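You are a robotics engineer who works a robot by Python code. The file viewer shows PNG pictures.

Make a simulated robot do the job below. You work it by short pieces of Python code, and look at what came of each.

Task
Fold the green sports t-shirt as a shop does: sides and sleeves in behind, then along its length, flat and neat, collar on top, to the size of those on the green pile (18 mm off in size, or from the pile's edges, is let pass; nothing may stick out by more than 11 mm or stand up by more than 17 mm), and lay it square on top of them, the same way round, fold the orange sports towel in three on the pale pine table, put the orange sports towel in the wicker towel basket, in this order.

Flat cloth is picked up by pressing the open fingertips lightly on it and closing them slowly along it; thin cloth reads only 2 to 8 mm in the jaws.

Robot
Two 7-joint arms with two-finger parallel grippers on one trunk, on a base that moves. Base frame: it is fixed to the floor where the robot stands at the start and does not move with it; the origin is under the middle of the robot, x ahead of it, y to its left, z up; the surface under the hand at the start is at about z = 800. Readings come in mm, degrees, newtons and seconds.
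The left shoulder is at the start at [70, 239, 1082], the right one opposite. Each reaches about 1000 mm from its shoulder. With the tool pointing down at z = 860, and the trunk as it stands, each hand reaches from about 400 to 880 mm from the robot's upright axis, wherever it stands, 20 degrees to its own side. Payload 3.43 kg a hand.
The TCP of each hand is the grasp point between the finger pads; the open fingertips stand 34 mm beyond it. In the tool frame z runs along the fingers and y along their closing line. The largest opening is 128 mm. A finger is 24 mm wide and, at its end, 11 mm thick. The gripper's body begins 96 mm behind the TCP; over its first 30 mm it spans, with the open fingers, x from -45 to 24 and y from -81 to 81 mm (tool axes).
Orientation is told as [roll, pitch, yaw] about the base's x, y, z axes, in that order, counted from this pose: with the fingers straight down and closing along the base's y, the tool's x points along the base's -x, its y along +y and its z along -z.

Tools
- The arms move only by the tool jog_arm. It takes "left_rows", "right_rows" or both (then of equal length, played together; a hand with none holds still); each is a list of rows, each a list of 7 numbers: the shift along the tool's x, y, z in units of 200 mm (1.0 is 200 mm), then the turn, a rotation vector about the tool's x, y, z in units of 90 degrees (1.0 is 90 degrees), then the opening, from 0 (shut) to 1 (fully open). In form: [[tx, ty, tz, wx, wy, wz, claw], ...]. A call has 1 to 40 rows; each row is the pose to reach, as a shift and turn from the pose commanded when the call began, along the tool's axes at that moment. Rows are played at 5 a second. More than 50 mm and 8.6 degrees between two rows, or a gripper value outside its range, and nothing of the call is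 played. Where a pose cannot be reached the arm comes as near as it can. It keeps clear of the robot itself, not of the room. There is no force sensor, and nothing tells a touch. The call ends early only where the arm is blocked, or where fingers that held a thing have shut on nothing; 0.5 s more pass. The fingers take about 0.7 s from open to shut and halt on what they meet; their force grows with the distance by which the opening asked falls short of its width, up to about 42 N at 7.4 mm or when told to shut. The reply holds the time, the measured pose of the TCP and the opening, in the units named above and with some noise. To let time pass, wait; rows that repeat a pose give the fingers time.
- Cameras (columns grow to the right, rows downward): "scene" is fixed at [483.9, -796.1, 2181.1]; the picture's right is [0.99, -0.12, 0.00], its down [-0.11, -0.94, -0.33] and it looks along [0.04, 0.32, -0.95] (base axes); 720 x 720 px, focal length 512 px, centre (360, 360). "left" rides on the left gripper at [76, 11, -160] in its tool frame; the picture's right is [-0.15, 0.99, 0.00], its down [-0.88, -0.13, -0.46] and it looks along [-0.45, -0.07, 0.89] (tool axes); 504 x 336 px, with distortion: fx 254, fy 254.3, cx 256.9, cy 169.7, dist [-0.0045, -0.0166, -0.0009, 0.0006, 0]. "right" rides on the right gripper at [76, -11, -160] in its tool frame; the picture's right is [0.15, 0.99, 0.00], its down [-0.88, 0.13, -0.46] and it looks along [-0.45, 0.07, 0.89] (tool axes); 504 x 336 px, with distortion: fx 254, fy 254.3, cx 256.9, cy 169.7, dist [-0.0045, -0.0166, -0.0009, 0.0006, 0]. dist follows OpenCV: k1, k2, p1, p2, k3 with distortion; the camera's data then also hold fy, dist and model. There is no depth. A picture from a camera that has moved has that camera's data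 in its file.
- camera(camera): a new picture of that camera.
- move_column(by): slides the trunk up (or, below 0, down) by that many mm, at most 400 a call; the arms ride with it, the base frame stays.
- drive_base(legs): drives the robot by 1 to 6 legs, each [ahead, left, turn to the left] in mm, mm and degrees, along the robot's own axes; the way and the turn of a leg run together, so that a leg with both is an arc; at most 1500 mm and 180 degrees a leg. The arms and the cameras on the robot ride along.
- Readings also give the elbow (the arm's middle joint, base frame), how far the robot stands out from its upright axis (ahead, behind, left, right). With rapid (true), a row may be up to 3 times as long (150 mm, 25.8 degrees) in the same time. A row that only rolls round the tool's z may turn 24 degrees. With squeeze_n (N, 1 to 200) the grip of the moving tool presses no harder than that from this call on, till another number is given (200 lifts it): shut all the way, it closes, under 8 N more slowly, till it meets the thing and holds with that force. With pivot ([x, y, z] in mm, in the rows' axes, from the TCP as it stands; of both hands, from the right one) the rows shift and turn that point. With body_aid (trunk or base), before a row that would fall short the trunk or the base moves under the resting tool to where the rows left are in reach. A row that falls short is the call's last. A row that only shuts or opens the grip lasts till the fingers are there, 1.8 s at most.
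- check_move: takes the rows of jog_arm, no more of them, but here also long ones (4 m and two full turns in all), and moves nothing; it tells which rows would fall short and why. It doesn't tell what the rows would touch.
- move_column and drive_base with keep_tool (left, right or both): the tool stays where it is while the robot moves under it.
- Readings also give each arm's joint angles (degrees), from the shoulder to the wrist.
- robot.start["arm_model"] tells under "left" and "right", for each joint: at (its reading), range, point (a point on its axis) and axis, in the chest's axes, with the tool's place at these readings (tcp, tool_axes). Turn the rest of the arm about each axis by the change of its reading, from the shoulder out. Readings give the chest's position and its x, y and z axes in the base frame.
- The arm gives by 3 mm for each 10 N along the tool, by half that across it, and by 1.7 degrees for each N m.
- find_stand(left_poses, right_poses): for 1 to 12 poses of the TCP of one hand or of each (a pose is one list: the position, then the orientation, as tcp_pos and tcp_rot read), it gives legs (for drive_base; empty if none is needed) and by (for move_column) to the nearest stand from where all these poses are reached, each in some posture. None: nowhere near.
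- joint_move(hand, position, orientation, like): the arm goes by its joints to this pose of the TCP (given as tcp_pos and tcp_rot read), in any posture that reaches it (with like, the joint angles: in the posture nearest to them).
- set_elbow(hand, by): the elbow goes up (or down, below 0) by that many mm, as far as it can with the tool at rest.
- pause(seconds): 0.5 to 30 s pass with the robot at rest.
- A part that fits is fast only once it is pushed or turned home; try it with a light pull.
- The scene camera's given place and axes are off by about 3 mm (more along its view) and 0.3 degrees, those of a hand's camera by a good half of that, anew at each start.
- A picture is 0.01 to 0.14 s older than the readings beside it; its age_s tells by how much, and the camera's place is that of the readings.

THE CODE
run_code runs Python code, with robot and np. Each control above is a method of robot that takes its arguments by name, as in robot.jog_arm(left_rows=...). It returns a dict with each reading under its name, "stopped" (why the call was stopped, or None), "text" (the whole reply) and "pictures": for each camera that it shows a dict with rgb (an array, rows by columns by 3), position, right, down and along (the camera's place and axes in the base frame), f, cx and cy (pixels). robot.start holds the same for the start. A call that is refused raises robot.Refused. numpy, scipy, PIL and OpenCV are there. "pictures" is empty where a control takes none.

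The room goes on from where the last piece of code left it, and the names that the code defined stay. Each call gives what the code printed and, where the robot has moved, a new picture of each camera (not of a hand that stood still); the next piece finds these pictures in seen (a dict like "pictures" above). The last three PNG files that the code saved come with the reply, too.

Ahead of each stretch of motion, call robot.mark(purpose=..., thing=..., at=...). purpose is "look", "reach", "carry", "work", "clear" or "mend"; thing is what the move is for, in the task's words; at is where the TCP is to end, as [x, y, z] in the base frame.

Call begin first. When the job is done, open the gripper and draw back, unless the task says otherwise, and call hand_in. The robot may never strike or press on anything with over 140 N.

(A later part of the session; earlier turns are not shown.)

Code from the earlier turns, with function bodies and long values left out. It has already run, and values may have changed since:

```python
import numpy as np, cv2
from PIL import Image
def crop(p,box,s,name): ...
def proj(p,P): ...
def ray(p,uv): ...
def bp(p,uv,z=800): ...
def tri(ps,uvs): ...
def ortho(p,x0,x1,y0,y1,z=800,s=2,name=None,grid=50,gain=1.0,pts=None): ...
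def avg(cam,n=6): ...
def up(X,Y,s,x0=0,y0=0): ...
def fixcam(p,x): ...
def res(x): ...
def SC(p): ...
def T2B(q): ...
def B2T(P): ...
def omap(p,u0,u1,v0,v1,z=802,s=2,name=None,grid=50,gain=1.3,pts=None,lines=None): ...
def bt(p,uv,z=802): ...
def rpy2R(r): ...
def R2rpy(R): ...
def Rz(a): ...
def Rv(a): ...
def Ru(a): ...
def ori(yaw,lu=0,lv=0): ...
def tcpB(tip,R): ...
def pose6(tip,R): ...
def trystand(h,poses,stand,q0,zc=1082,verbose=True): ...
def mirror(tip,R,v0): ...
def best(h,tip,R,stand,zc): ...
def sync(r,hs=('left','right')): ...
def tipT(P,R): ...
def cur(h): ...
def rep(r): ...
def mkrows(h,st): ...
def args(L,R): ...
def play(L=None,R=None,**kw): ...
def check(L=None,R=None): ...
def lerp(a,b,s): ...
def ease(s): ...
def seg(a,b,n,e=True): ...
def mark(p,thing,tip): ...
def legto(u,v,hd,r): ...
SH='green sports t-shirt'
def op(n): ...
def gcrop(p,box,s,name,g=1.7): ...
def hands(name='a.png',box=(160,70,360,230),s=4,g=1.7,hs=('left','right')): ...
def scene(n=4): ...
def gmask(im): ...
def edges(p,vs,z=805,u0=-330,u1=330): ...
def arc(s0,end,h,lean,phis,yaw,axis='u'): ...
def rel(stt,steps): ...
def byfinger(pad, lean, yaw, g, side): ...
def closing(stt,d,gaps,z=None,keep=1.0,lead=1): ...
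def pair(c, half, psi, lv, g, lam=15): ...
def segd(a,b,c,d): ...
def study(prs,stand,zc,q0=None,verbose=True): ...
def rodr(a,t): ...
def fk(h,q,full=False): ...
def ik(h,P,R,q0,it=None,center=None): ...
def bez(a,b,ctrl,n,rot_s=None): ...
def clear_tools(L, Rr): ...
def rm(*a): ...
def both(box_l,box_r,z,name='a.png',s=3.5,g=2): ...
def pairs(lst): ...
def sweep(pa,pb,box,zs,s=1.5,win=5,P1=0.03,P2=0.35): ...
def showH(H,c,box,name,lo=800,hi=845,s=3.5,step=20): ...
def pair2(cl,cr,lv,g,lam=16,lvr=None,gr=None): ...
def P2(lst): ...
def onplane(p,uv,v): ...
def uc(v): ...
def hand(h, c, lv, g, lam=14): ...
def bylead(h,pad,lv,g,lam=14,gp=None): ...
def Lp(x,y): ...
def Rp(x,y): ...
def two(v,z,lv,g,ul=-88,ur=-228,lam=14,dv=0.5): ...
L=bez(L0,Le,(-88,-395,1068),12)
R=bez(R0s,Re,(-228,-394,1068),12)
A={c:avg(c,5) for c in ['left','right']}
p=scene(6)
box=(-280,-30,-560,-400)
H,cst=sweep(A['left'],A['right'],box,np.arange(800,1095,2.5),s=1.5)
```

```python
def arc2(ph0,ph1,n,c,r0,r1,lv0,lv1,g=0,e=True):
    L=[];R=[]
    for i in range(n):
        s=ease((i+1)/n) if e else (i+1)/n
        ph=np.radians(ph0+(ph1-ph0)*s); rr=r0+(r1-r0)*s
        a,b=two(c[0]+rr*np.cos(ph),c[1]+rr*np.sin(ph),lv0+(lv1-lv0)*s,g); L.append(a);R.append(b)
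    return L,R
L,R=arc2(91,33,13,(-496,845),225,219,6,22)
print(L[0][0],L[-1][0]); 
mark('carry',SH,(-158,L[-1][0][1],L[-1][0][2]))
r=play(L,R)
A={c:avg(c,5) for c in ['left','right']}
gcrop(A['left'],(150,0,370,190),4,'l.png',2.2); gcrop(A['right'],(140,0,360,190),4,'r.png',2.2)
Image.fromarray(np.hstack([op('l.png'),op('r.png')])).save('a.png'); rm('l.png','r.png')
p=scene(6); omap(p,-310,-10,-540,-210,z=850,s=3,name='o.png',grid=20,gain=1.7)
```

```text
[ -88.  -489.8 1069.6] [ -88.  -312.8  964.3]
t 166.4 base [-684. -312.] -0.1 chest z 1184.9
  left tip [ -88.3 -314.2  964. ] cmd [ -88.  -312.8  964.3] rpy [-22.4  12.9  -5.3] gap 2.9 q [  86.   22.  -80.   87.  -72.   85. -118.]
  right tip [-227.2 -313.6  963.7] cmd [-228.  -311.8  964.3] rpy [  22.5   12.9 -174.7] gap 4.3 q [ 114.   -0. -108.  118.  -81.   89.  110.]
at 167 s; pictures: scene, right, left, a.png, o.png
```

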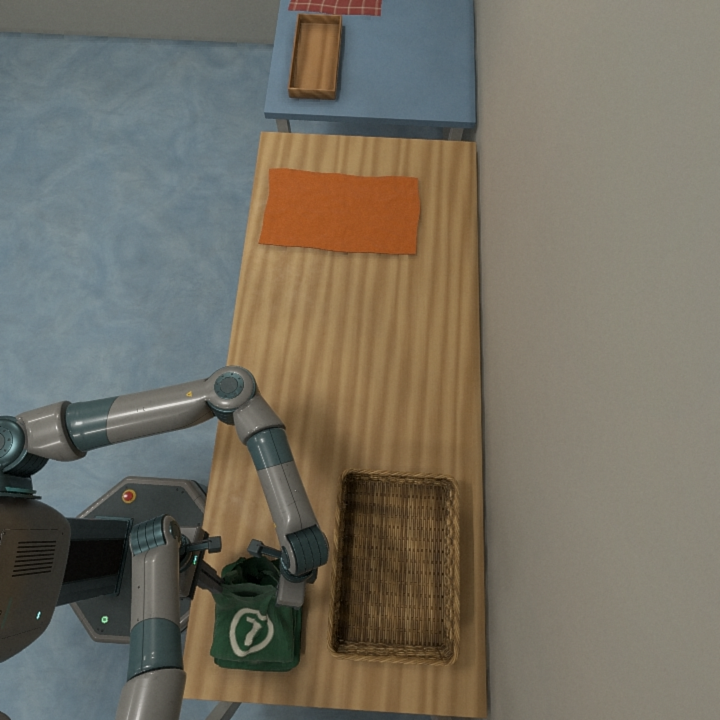

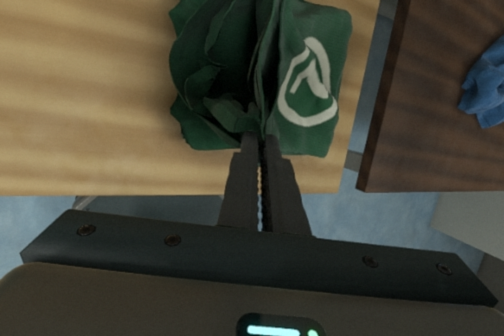

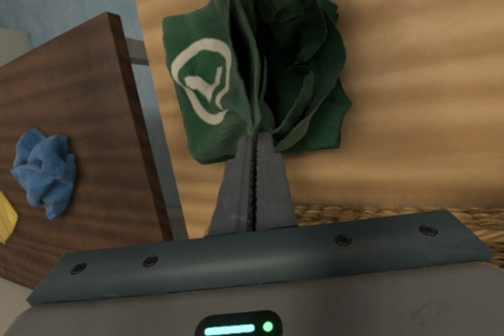

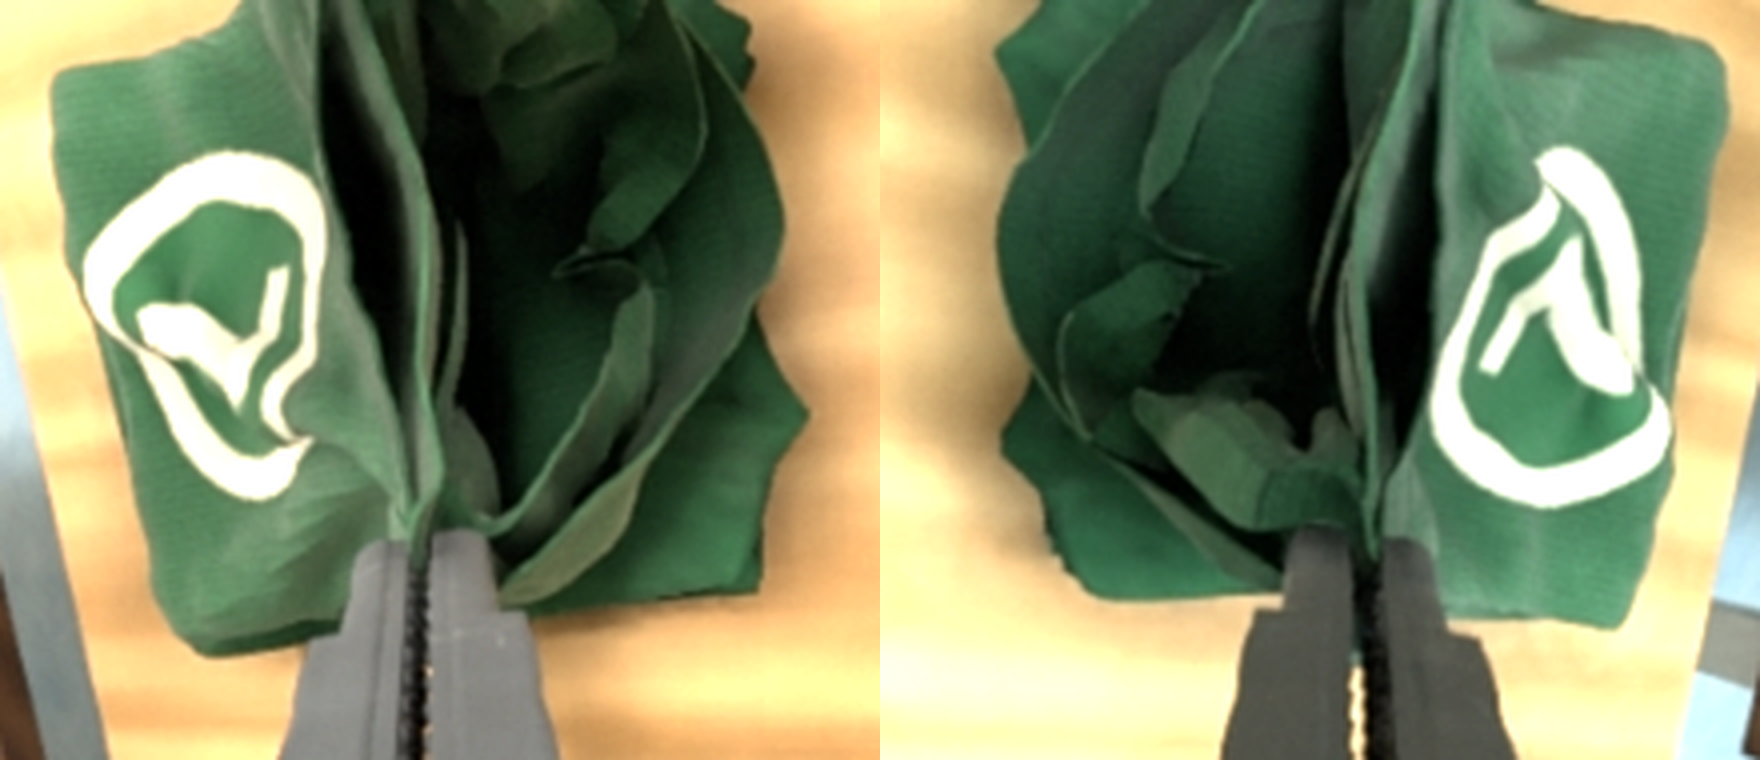

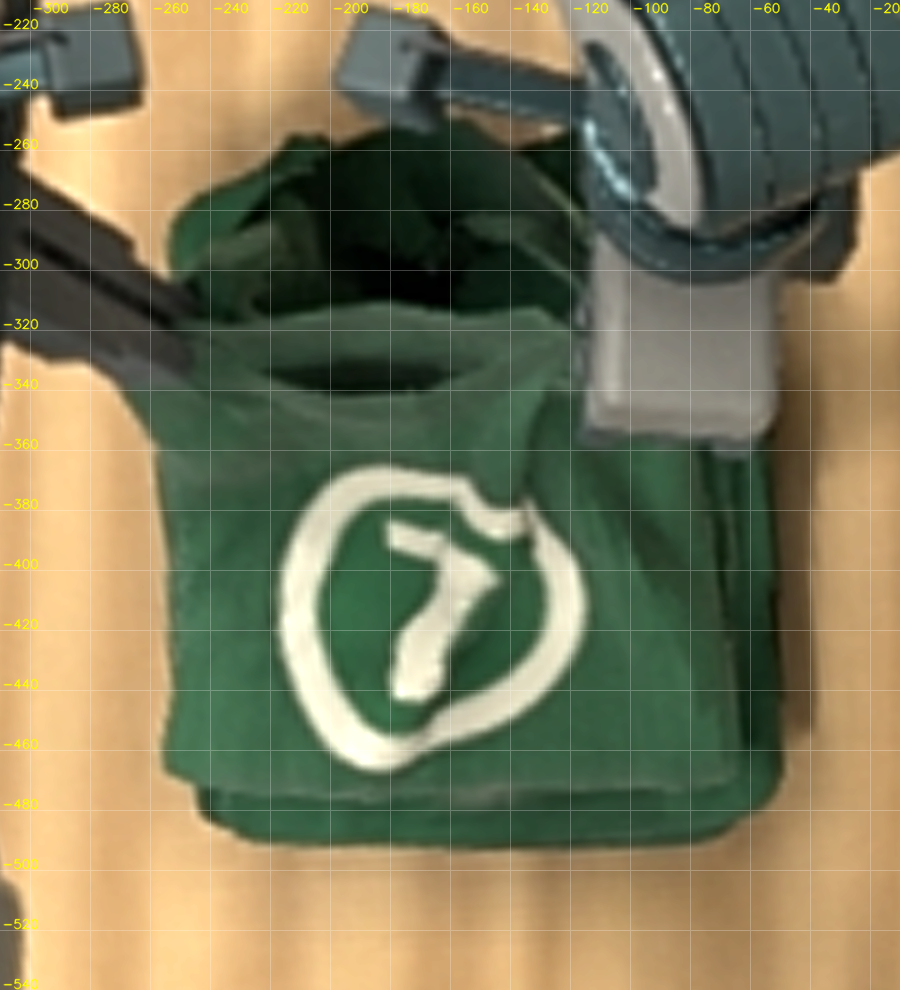

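```python
box=(-280,-20,-520,-220)
H,cst=sweep(A['left'],A['right'],box,np.arange(805,995,2),s=1.5)
showH(H,cst,box,'a.png',lo=800,hi=990,s=3.5)
for u in (-190,-170,-150,-130):
    j=int((u-box[0])*1.5); print(u,[int(np.median(H[int((box[3]-v)*1.5),j-3:j+4])-800) for v in range(-230,-510,-10)])
def Lp(x,y): return (150+x/4-0.4,y/4-0.4)
def Rp(x,y): return (140+(x-880)/4-0.4,y/4-0.4)
for nm,a,b in [('7 foot',(150,330),(1620,370)),('7 corner',(238,405),(1575,240)),('7 tip',(280,272),(1490,368)),('ring kink',(300,450),(1545,165)),('hem notch',(555,272),(1228,267)),('hemkink',(755,312),(1028,160)),('pb',(85,275),(1668,425))]:
    X,e=tri([A['left'],A['right']],[Lp(*a),Rp(*b)]); print(nm,B2T(X).round(0),np.round(e,1))
```

```text
-190 [97, 5, 49, 53, 59, 57, 57, 53, 31, 41, 143, 131, 105, 85, 75, 73, 69, 69, 65, 61, 57, 59, 61, 63, 63, 59, 55, 67]
-170 [35, 35, 47, 45, 57, 55, 57, 55, 155, 137, 79, 131, 79, 105, 91, 79, 71, 69, 65, 67, 67, 65, 67, 61, 57, 55, 77, 69]
-150 [103, 95, 59, 59, 61, 65, 63, 139, 159, 97, 139, 133, 71, 101, 93, 89, 85, 85, 79, 73, 67, 61, 61, 51, 47, 47, 37, 27]
-130 [7, 5, 5, 9, 147, 67, 63, 127, 93, 151, 143, 131, 115, 107, 105, 103, 95, 87, 81, 71, 57, 53, 53, 51, 45, 93, 83, 75]
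7 foot [-164. -445.  868.] [0.9 0.9]
7 corner [-135. -404.  888.] [0.1 0.1]
7 tip [-172. -393.  870.] [0.4 0.4]
ring kink [-119. -385.  891.] [1.8 1.8]
hem notch [-157. -312.  856.] [0.1 0.1]
hemkink [-138. -260.  837.] [1.1 1.1]
pb [-180. -449.  890.] [0.1 0.1]
at 167 s; pictures: a.png
```

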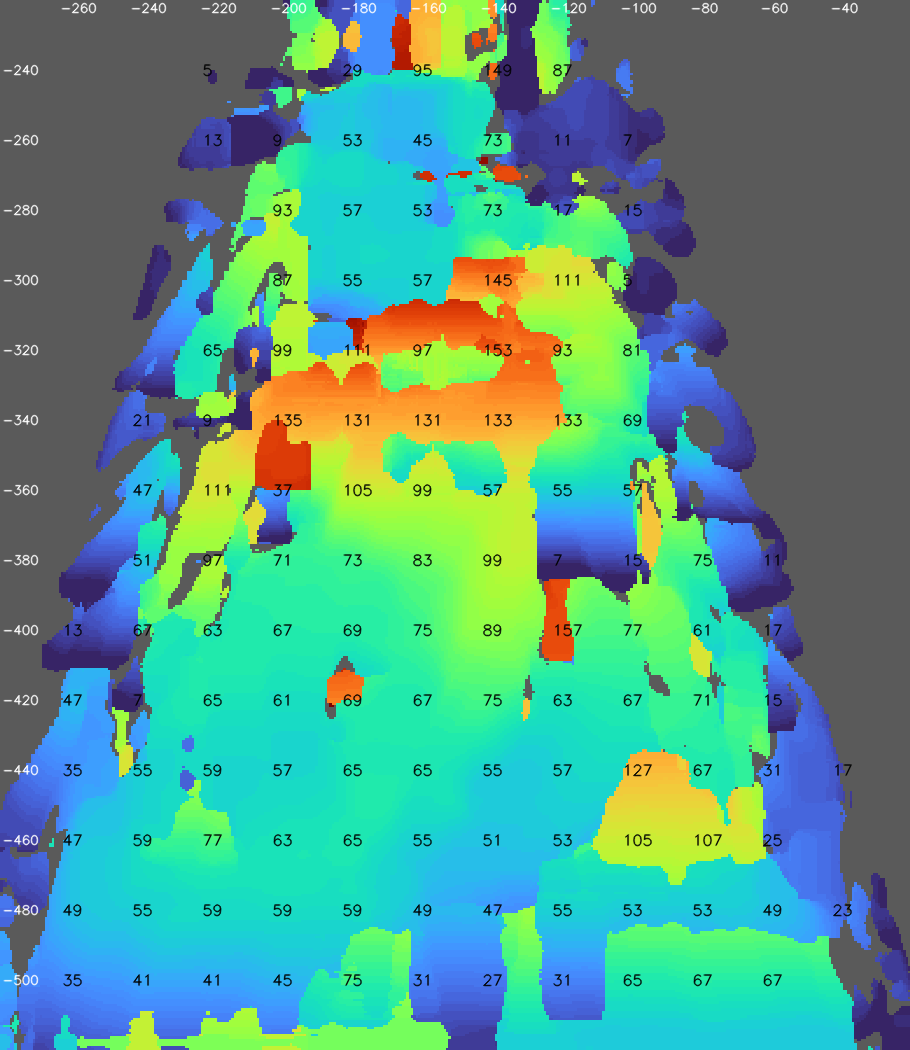

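```python
def twoY(u,v,z,lv,g,yaw=3.5,half=71,lam=14):
    Y=Rz(yaw); c=np.array([u,v,z],float)
    a=hand('left',c+Y@[half,0,0],lv,g,lam); b=hand('right',c-Y@[half,0,0],lv,g,lam)
    return (a[0],Y@a[1],g),(b[0],Y@b[1],g)
from scipy.interpolate import PchipInterpolator as PC
def path(keys,n,g=0,e=True,**kw):
    K=np.array(keys,float); d=np.r_[0,np.cumsum(np.linalg.norm(np.diff(K[:,:3],axis=0),axis=1))]; d/=d[-1]
    f=PC(d,K); L=[];R=[]
    for i in range(n):
        k=f(ease((i+1)/n) if e else (i+1)/n); a,b=twoY(k[0],k[1],k[2],k[3],g,yaw=k[4],half=k[5],**kw); L.append(a);R.append(b)
    return L,R
up=[(-158,-312.3,964.3,22,-0.4,70),(-156,-370,1024,17,0.5,70),(-153,-440,1072,11,2,70.5),(-150,-500,1098,8,3,71),(-148,-528,1100,7,3.5,71)]
L1,R1=path(up,13)
C=(-519,845); Rr=198
dn=[(-148,-528,1100,7,3.5,71),(-148,-526,1075,7,3.5,71),(-148.5,-512,1050,8,3.5,71)]+[(-149-8*np.cos(np.radians(a)),C[0]+Rr*np.cos(np.radians(a)),C[1]+Rr*np.sin(np.radians(a)),8+(85-a)*0.3,3.5,71) for a in (78,65,50,35)]
L2,R2=path(dn,14)
L=L1+[L1[-1]]*2+L2; R=R1+[R1[-1]]*2+R2
print([tuple(s_[0].round(0)) for s_ in L2]); check(L,R); print(clear_tools(L,R).min())
```

```text
[(np.float64(-77.0), np.float64(-523.0), np.float64(1089.0)), (np.float64(-77.0), np.float64(-522.0), np.float64(1076.0)), (np.float64(-77.0), np.float64(-516.0), np.float64(1061.0)), (np.float64(-78.0), np.float64(-505.0), np.float64(1048.0)), (np.float64(-79.0), np.float64(-486.0), np.float64(1042.0)), (np.float64(-80.0), np.float64(-466.0), np.float64(1036.0)), (np.float64(-81.0), np.float64(-445.0), np.float64(1030.0)), (np.float64(-82.0), np.float64(-426.0), np.float64(1022.0)), (np.float64(-82.0), np.float64(-408.0), np.float64(1012.0)), (np.float64(-83.0), np.float64(-392.0), np.float64(1000.0)), (np.float64(-84.0), np.float64(-378.0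), np.float64(989.0)), (np.float64(-84.0), np.float64(-367.0), np.float64(977.0)), (np.float64(-84.0), np.float64(-359.0), np.float64(967.0)), (np.float64(-85.0), np.float64(-352.0), np.float64(959.0))]
every row is in reach
38.0
at 167 s; pictures: scene
```

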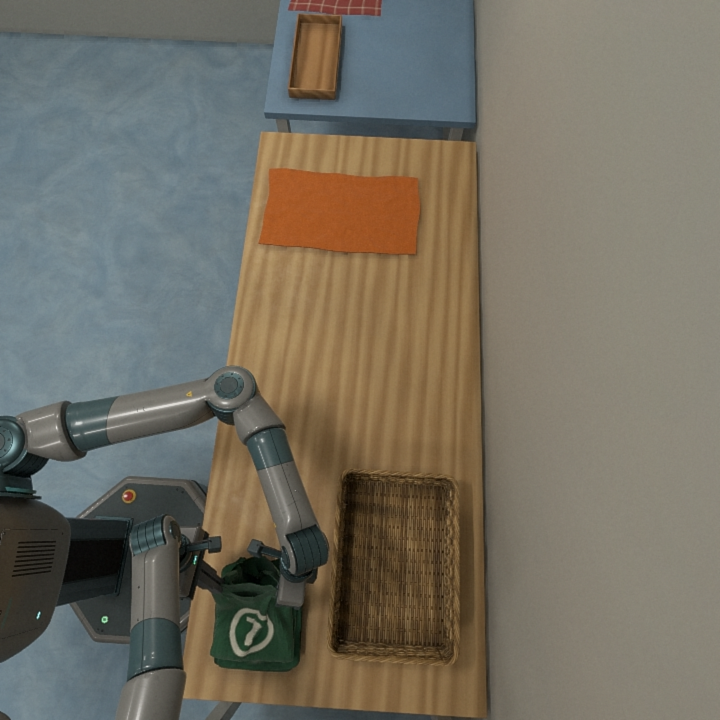

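```python
C=(-515,845)
dn=[(-148,-527,1100,7,3.5,71),(-148,-525,1078,7,3.5,71),(-148.5,-515,1056,8,3.5,71)]+[(-149-8*np.cos(np.radians(a)),C[0]+rr*np.cos(np.radians(a)),C[1]+rr*np.sin(np.radians(a)),8+(85-a)*0.3,3.5,71) for a,rr in ((80,201),(66,197),(50,197),(33,198))]
L2,R2=path(dn,15)
L=L1+[L1[-1]]*2+L2; R=R1+[R1[-1]]*2+R2
mark('mend',SH,(-156,-349,953))
r=play(L,R)
def look3(z=850):
    global A,p
    A={c:avg(c,5) for c in ['left','right']}
    gcrop(A['left'],(130,0,370,190),4,'l.png',2.2); gcrop(A['right'],(140,0,380,190),4,'r.png',2.2)
    Image.fromarray(np.hstack([op('l.png'),op('r.png')])).save('a.png'); rm('l.png','r.png')
    p=scene(6); omap(p,-310,-10,-550,-210,z=z,s=3,name='o.png',grid=20,gain=1.7)
look3()
```

```text
t 173.2 base [-684. -312.] -0.1 chest z 1185.1
  left tip [ -85.  -346.1  953.2] cmd [ -84.8 -344.6  952.8] rpy [-24.2  13.   -2.1] gap 2.7 q [  85.   20.  -80.   86.  -74.   81. -115.]
  right tip [-226.1 -355.   952.3] cmd [-226.6 -353.3  952.8] rpy [  24.2   12.9 -171. ] gap 4.3 q [ 112.    4. -109.  124.  -86.   91.  109.]
at 176 s; pictures: scene, right, left, a.png, o.png
```

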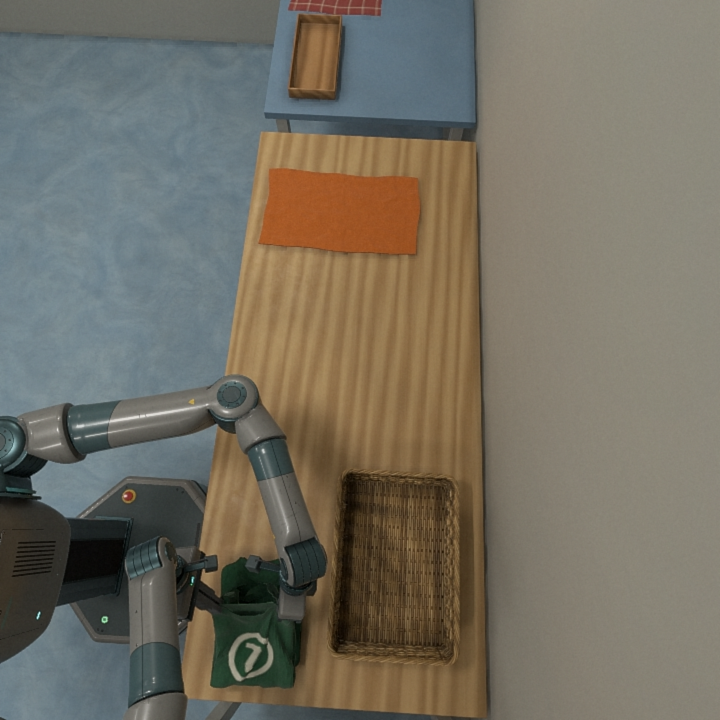

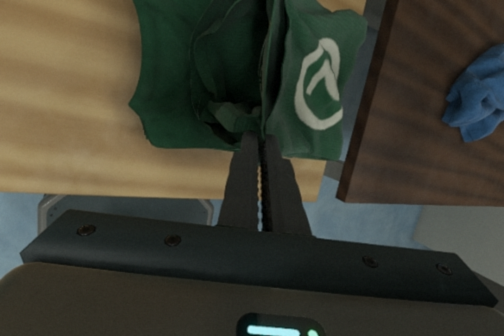

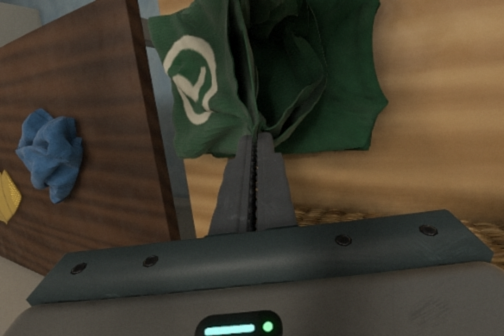

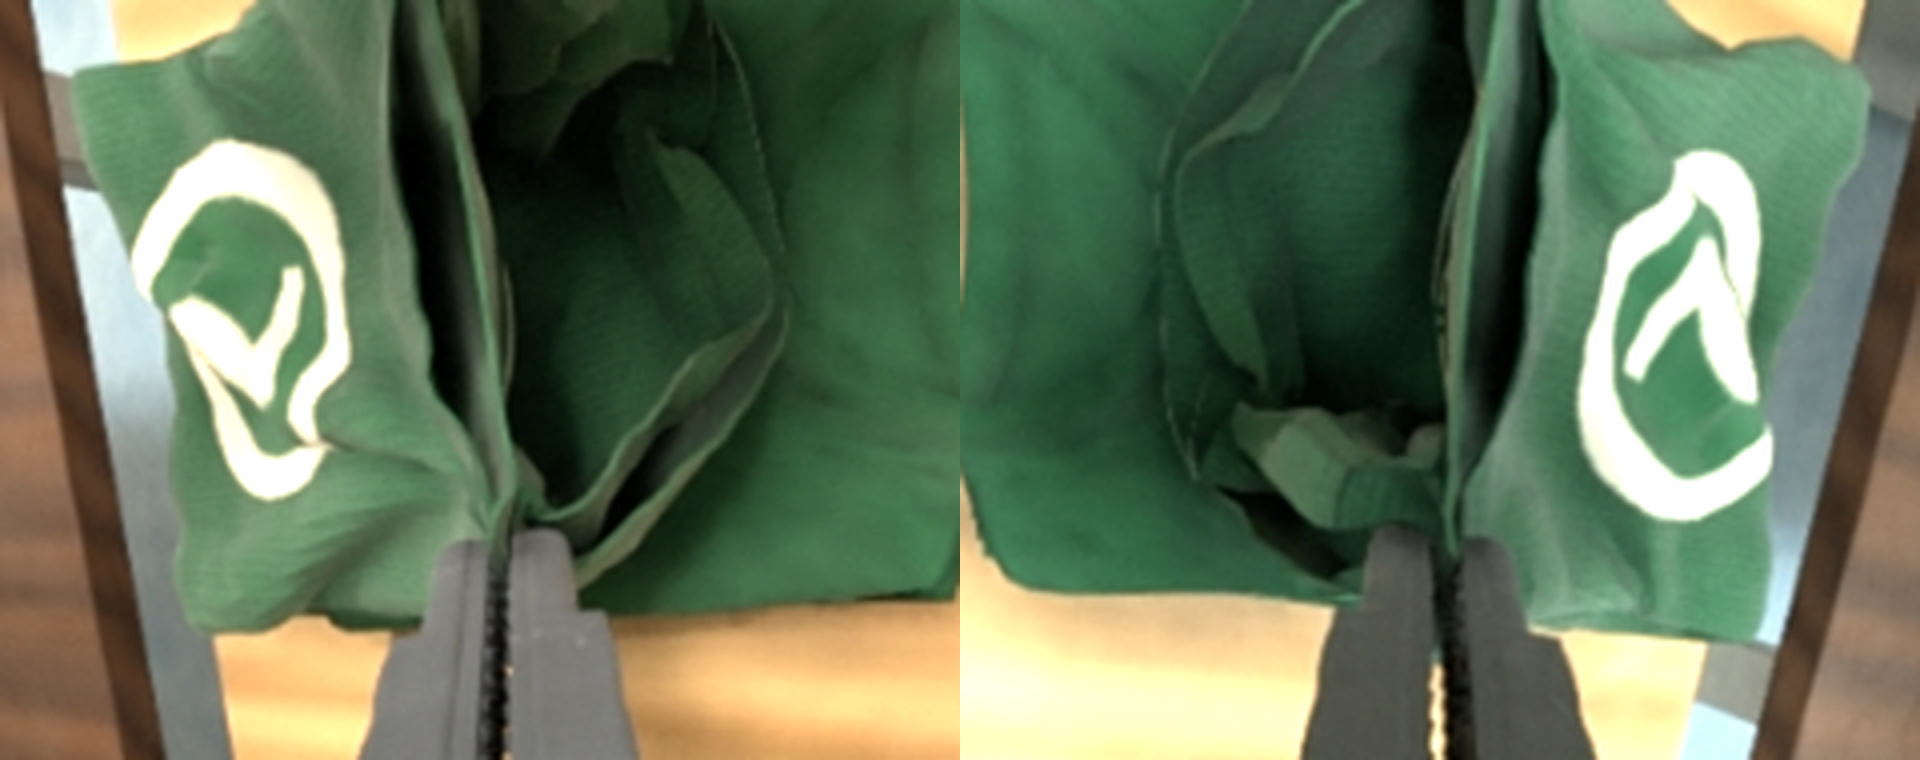

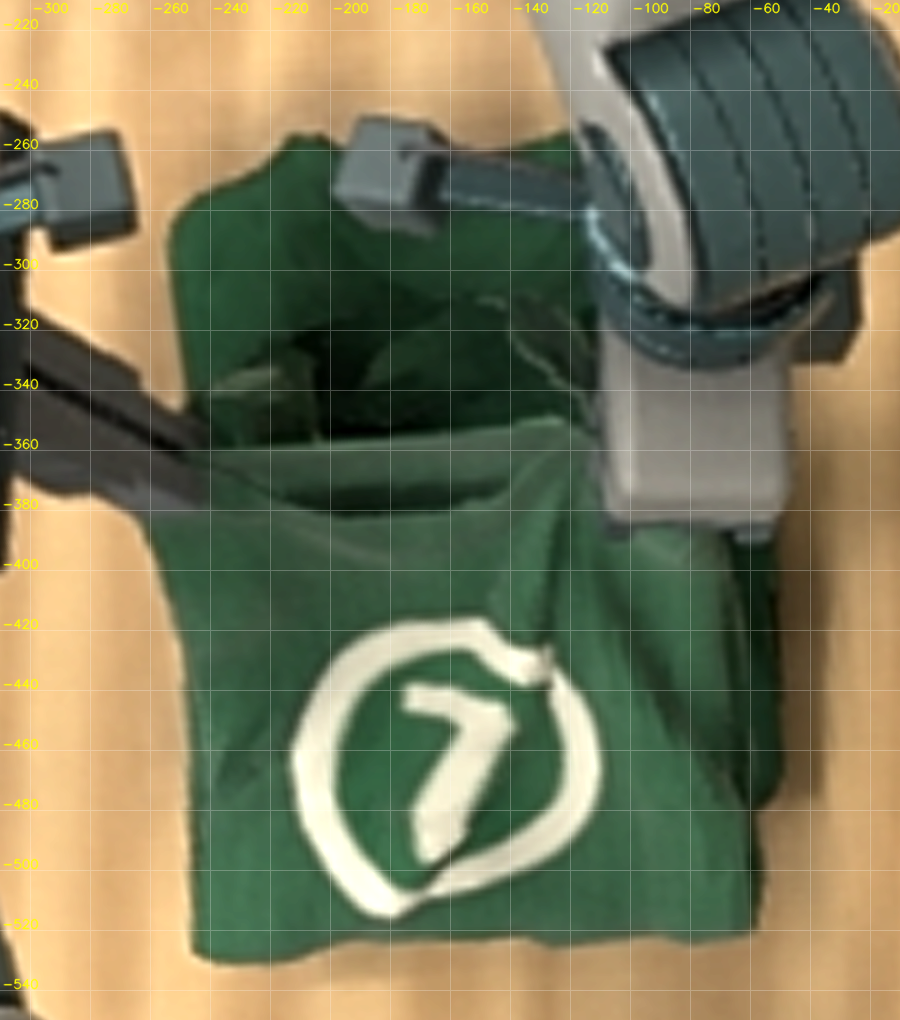

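```python
keys=[(-155.7,-349,952.8,23.6,3.5,71),(-157,-318,946,26,3.5,71),(-158.5,-299,912,30,3.5,71),(-159.5,-290,876,33,3.5,71)]
L,R=path(keys,11)
Le,Re=twoY(-160,-262,850,35,0)
print(robot.check_move(**args(L+[Le],R+[Re]))['text'])
mark('carry',SH,(-160,-290,876))
r=play(L,R)
look3()
```

```text
every row is in reach
t 179.0 base [-684. -312.] -0.1 chest z 1185.6
  left tip [ -88.6 -286.   876.4] cmd [ -88.6 -285.7  876. ] rpy [-33.6  11.8  -4.2] gap 2.7 q [  74.   31.  -79.   91.  -74.   73. -127.]
  right tip [-229.7 -295.7  874.9] cmd [-230.4 -294.3  876. ] rpy [  33.9   11.7 -168.9] gap 4.3 q [ 104.  -12. -116.  109.  -86.   94.  109.]
at 179 s; pictures: scene, right, left, a.png, o.png
```

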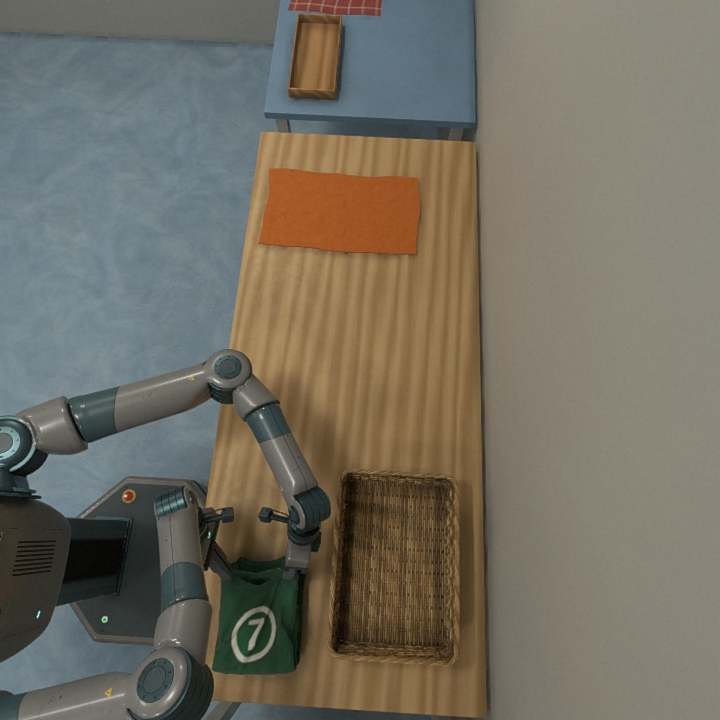

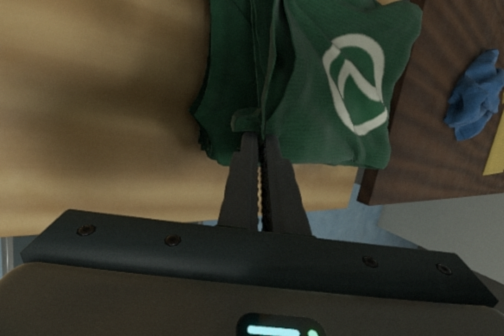

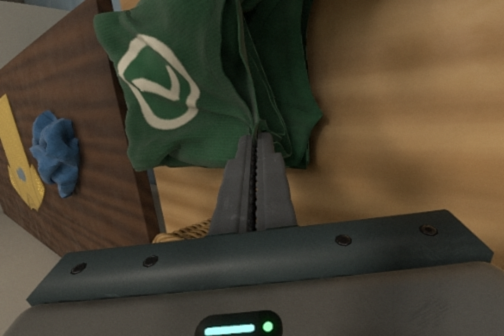

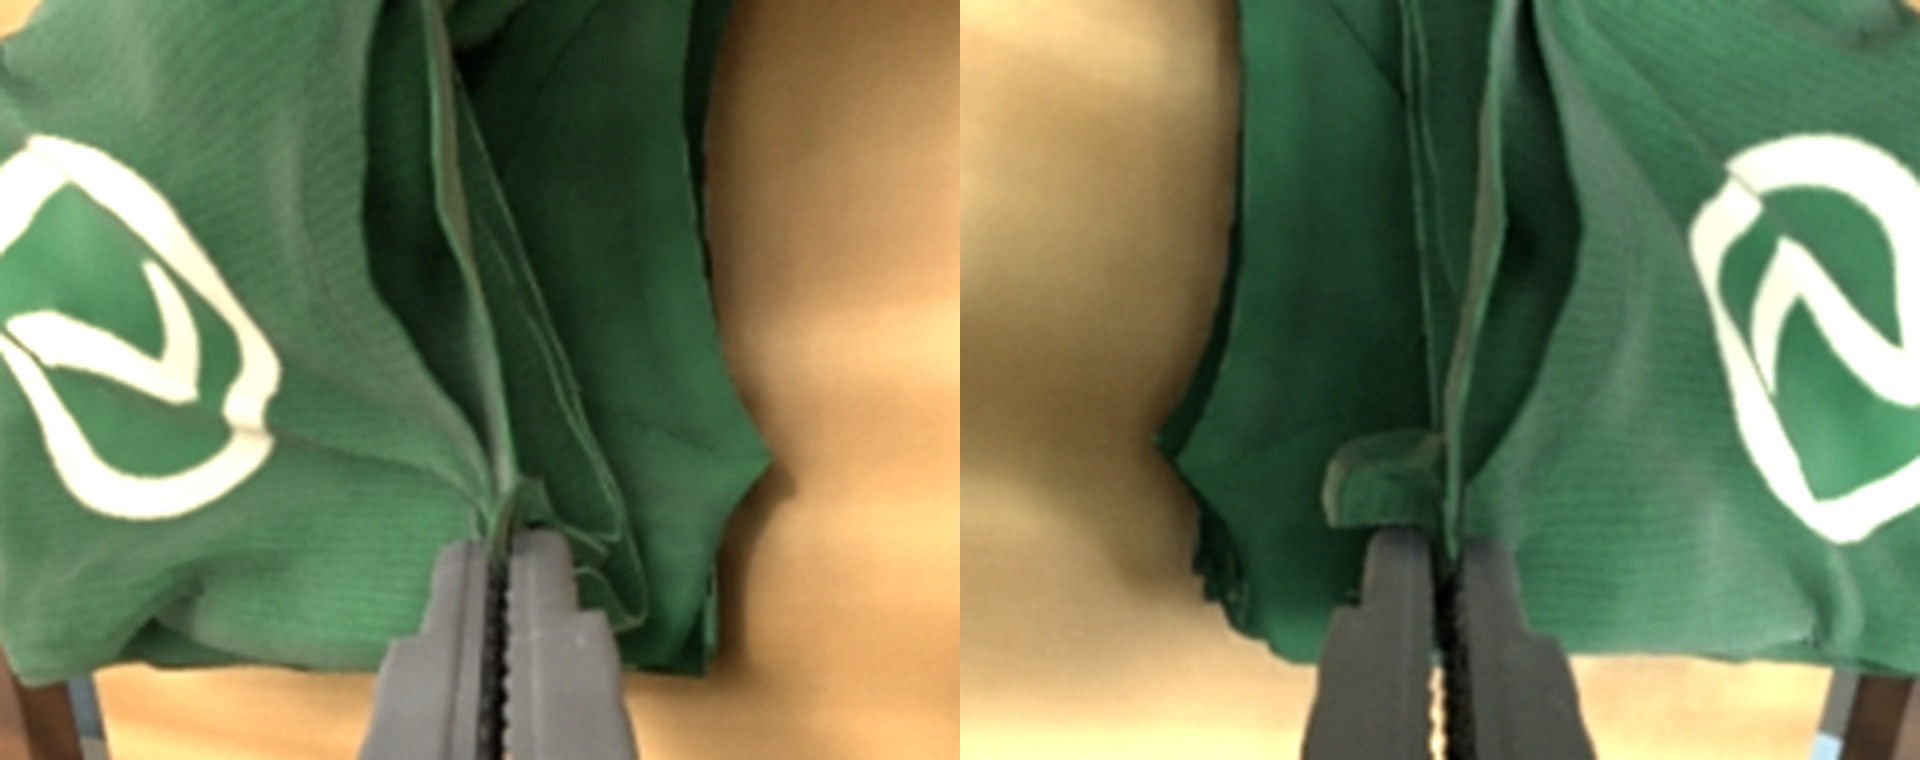

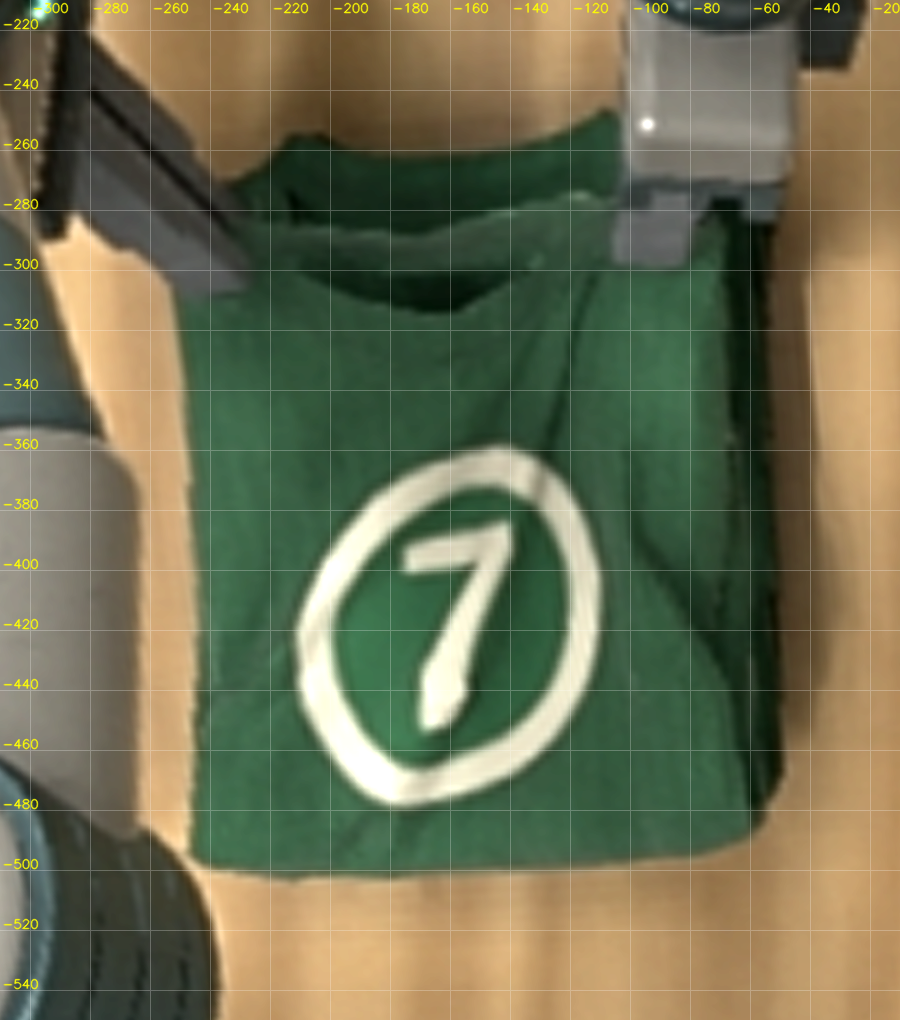

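```python
r=robot.camera(camera='scene'); rep(r)
A={c:avg(c,6) for c in ['left','right']}
box=(-280,-30,-530,-230)
H,cst=sweep(A['left'],A['right'],box,np.arange(800,900,1.5),s=1.5)
showH(H,cst,box,'a.png',lo=820,hi=890,s=3.5)
omap(A['left'],-200,-40,-360,-230,z=836,s=6,name='l.png',grid=20,gain=3)
omap(A['right'],-280,-120,-360,-230,z=836,s=6,name='r.png',grid=20,gain=3)
Image.fromarray(np.hstack([op('r.png'),op('l.png')])).save('c.png'); rm('l.png','r.png')
```

```text
Traceback (most recent call last):
  File "code85", line 1, in <module>
    r=robot.camera(camera='scene'); rep(r)
                                    ~~~^^^
  File "code12", line 11, in rep
    x,y,hd=r['robot x, y, heading']; print('t',r['t'],'base',B2T([x,y,0])[:2],round(hd-TH,1),'chest z',r['chest position'][2])
           ~^^^^^^^^^^^^^^^^^^^^^^^
KeyError: 'robot x, y, heading'
at 179 s; pictures: none, as the robot has not moved
```

```python
print(cur('left'),cur('right'))
A={c:avg(c,6) for c in ['left','right']}
box=(-280,-30,-530,-230)
H,cst=sweep(A['left'],A['right'],box,np.arange(800,900,1.5),s=1.5)
showH(H,cst,box,'a.png',lo=820,hi=890,s=3.5)
omap(A['left'],-200,-40,-360,-230,z=836,s=6,name='l.png',grid=20,gain=3)
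omap(A['right'],-280,-120,-360,-230,z=836,s=6,name='r.png',grid=20,gain=3)
Image.fromarray(np.hstack([op('r.png'),op('l.png')])).save('c.png'); rm('l.png','r.png')
```

```text
(array([ -88.6, -285.7,  876. ]), array([[-1. , -0.1, -0.2],
       [ 0.1,  0.8, -0.5],
       [ 0.2, -0.5, -0.8]]), 0) (array([-230.4, -294.3,  876. ]), array([[ 1. ,  0.1,  0.3],
       [ 0.2, -0.8, -0.5],
       [ 0.2,  0.5, -0.8]]), 0)
at 179 s; pictures: a.png, c.png
```

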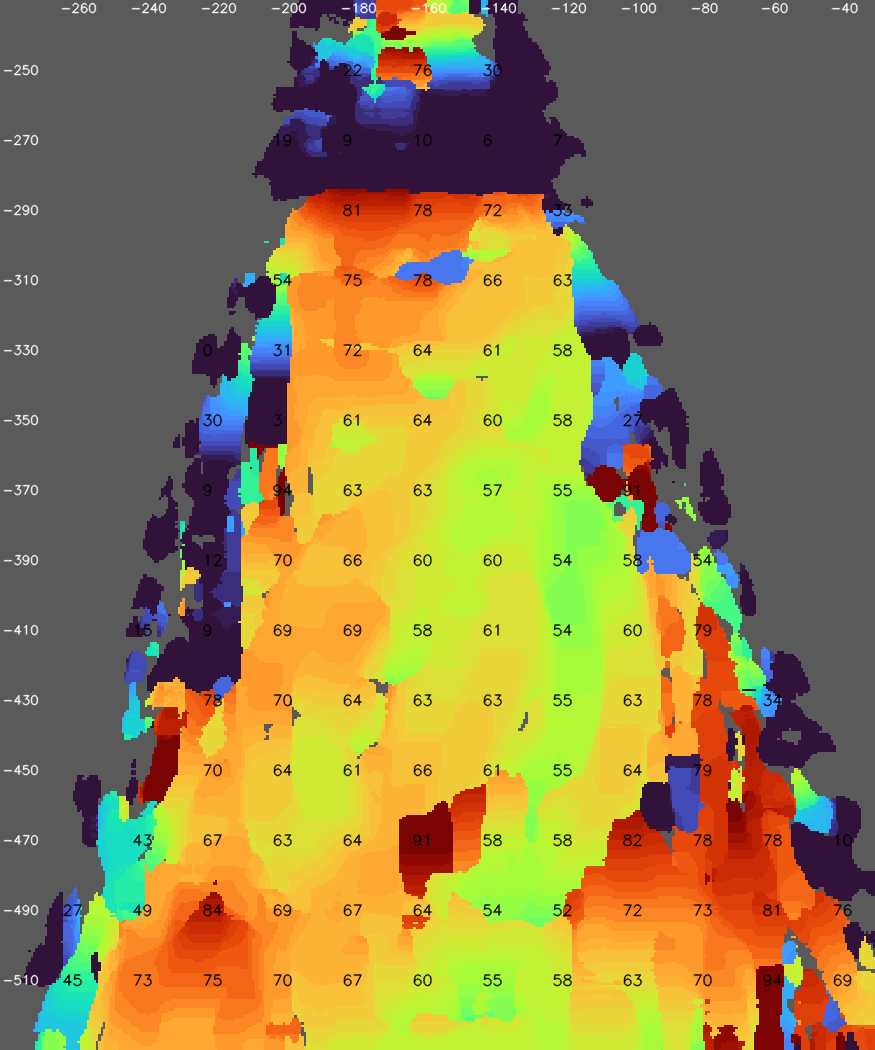

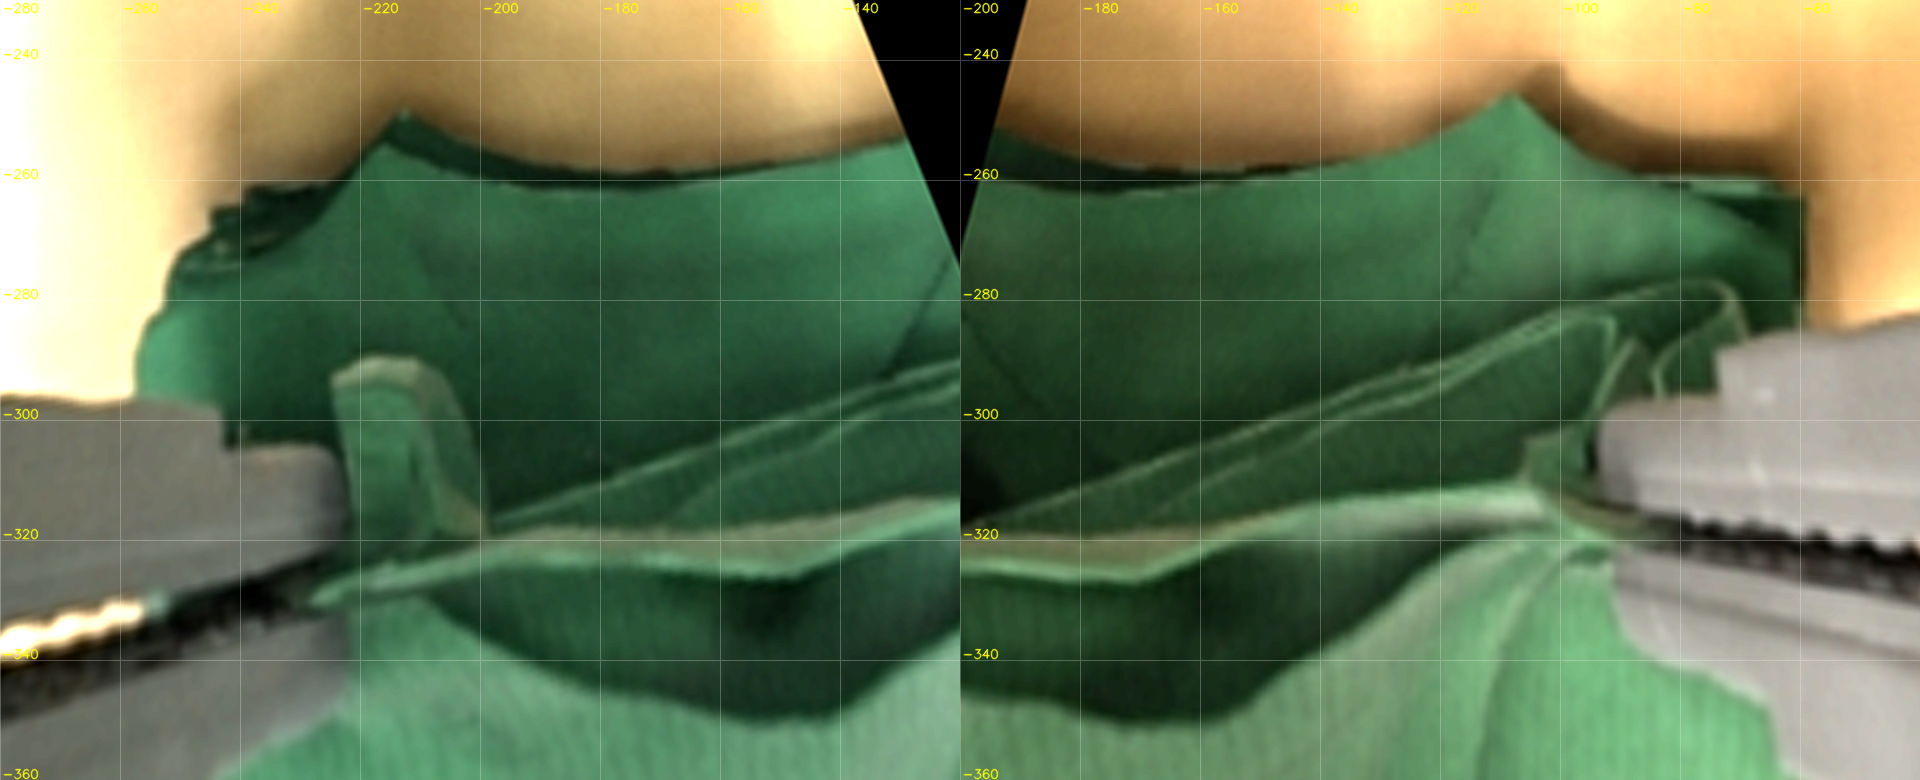

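```python
L,R=path([(-159.5,-290,876,33,3.5,71),(-160,-283,862,34,3.5,71.5),(-160,-280,847,35,3.5,72)],4)
L2=[];R2=[]
for v,z,lv,g in [(-279,847,35,10),(-275,848,34,20),(-268,848,30,24),(-258,847,25,24),(-247,846,20,24),(-236,848,16,24),(-224,858,14,24),(-212,878,14,24),(-205,895,14,24)]:
    a,b=twoY(-160,v,z,lv,g,half=72); L2.append(a);R2.append(b)
check(L+L2,R+R2)
mark('carry',SH,(-160,-280,847)); r=play(L,R)
mark('clear',SH,(-160,-205,895)); r=play(L2,R2)
look3()
```

```text
every row is in reach
t 180.4 base [-683.9 -312.1] -0.1 chest z 1185.8
  left tip [ -88.9 -277.2  850.6] cmd [ -88.1 -275.6  847. ] rpy [-36.2  11.3  -4.7] gap 2.9 q [  71.   33.  -78.   90.  -74.   70. -131.]
  right tip [-231.7 -285.4  849.7] cmd [-231.9 -284.4  847. ] rpy [  36.2   11.5 -168.5] gap 4.8 q [ 101.  -15. -119.  105.  -87.   95.  109.]
t 182.9 base [-684. -312.] -0.1 chest z 1185.0
  left tip [ -88.  -202.   895.5] cmd [ -88.1 -200.6  895. ] rpy [-14.5  13.3   0.3] gap 24.3 q [  84.   32.  -85.   91.  -77.   86. -120.]
  right tip [-231.5 -211.3  894.1] cmd [-231.9 -209.4  895. ] rpy [  14.6   13.4 -173.2] gap 23.7 q [ 104.   -9. -108.  109.  -90.   85.  112.]
at 183 s; pictures: scene, right, left, a.png, o.png
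```

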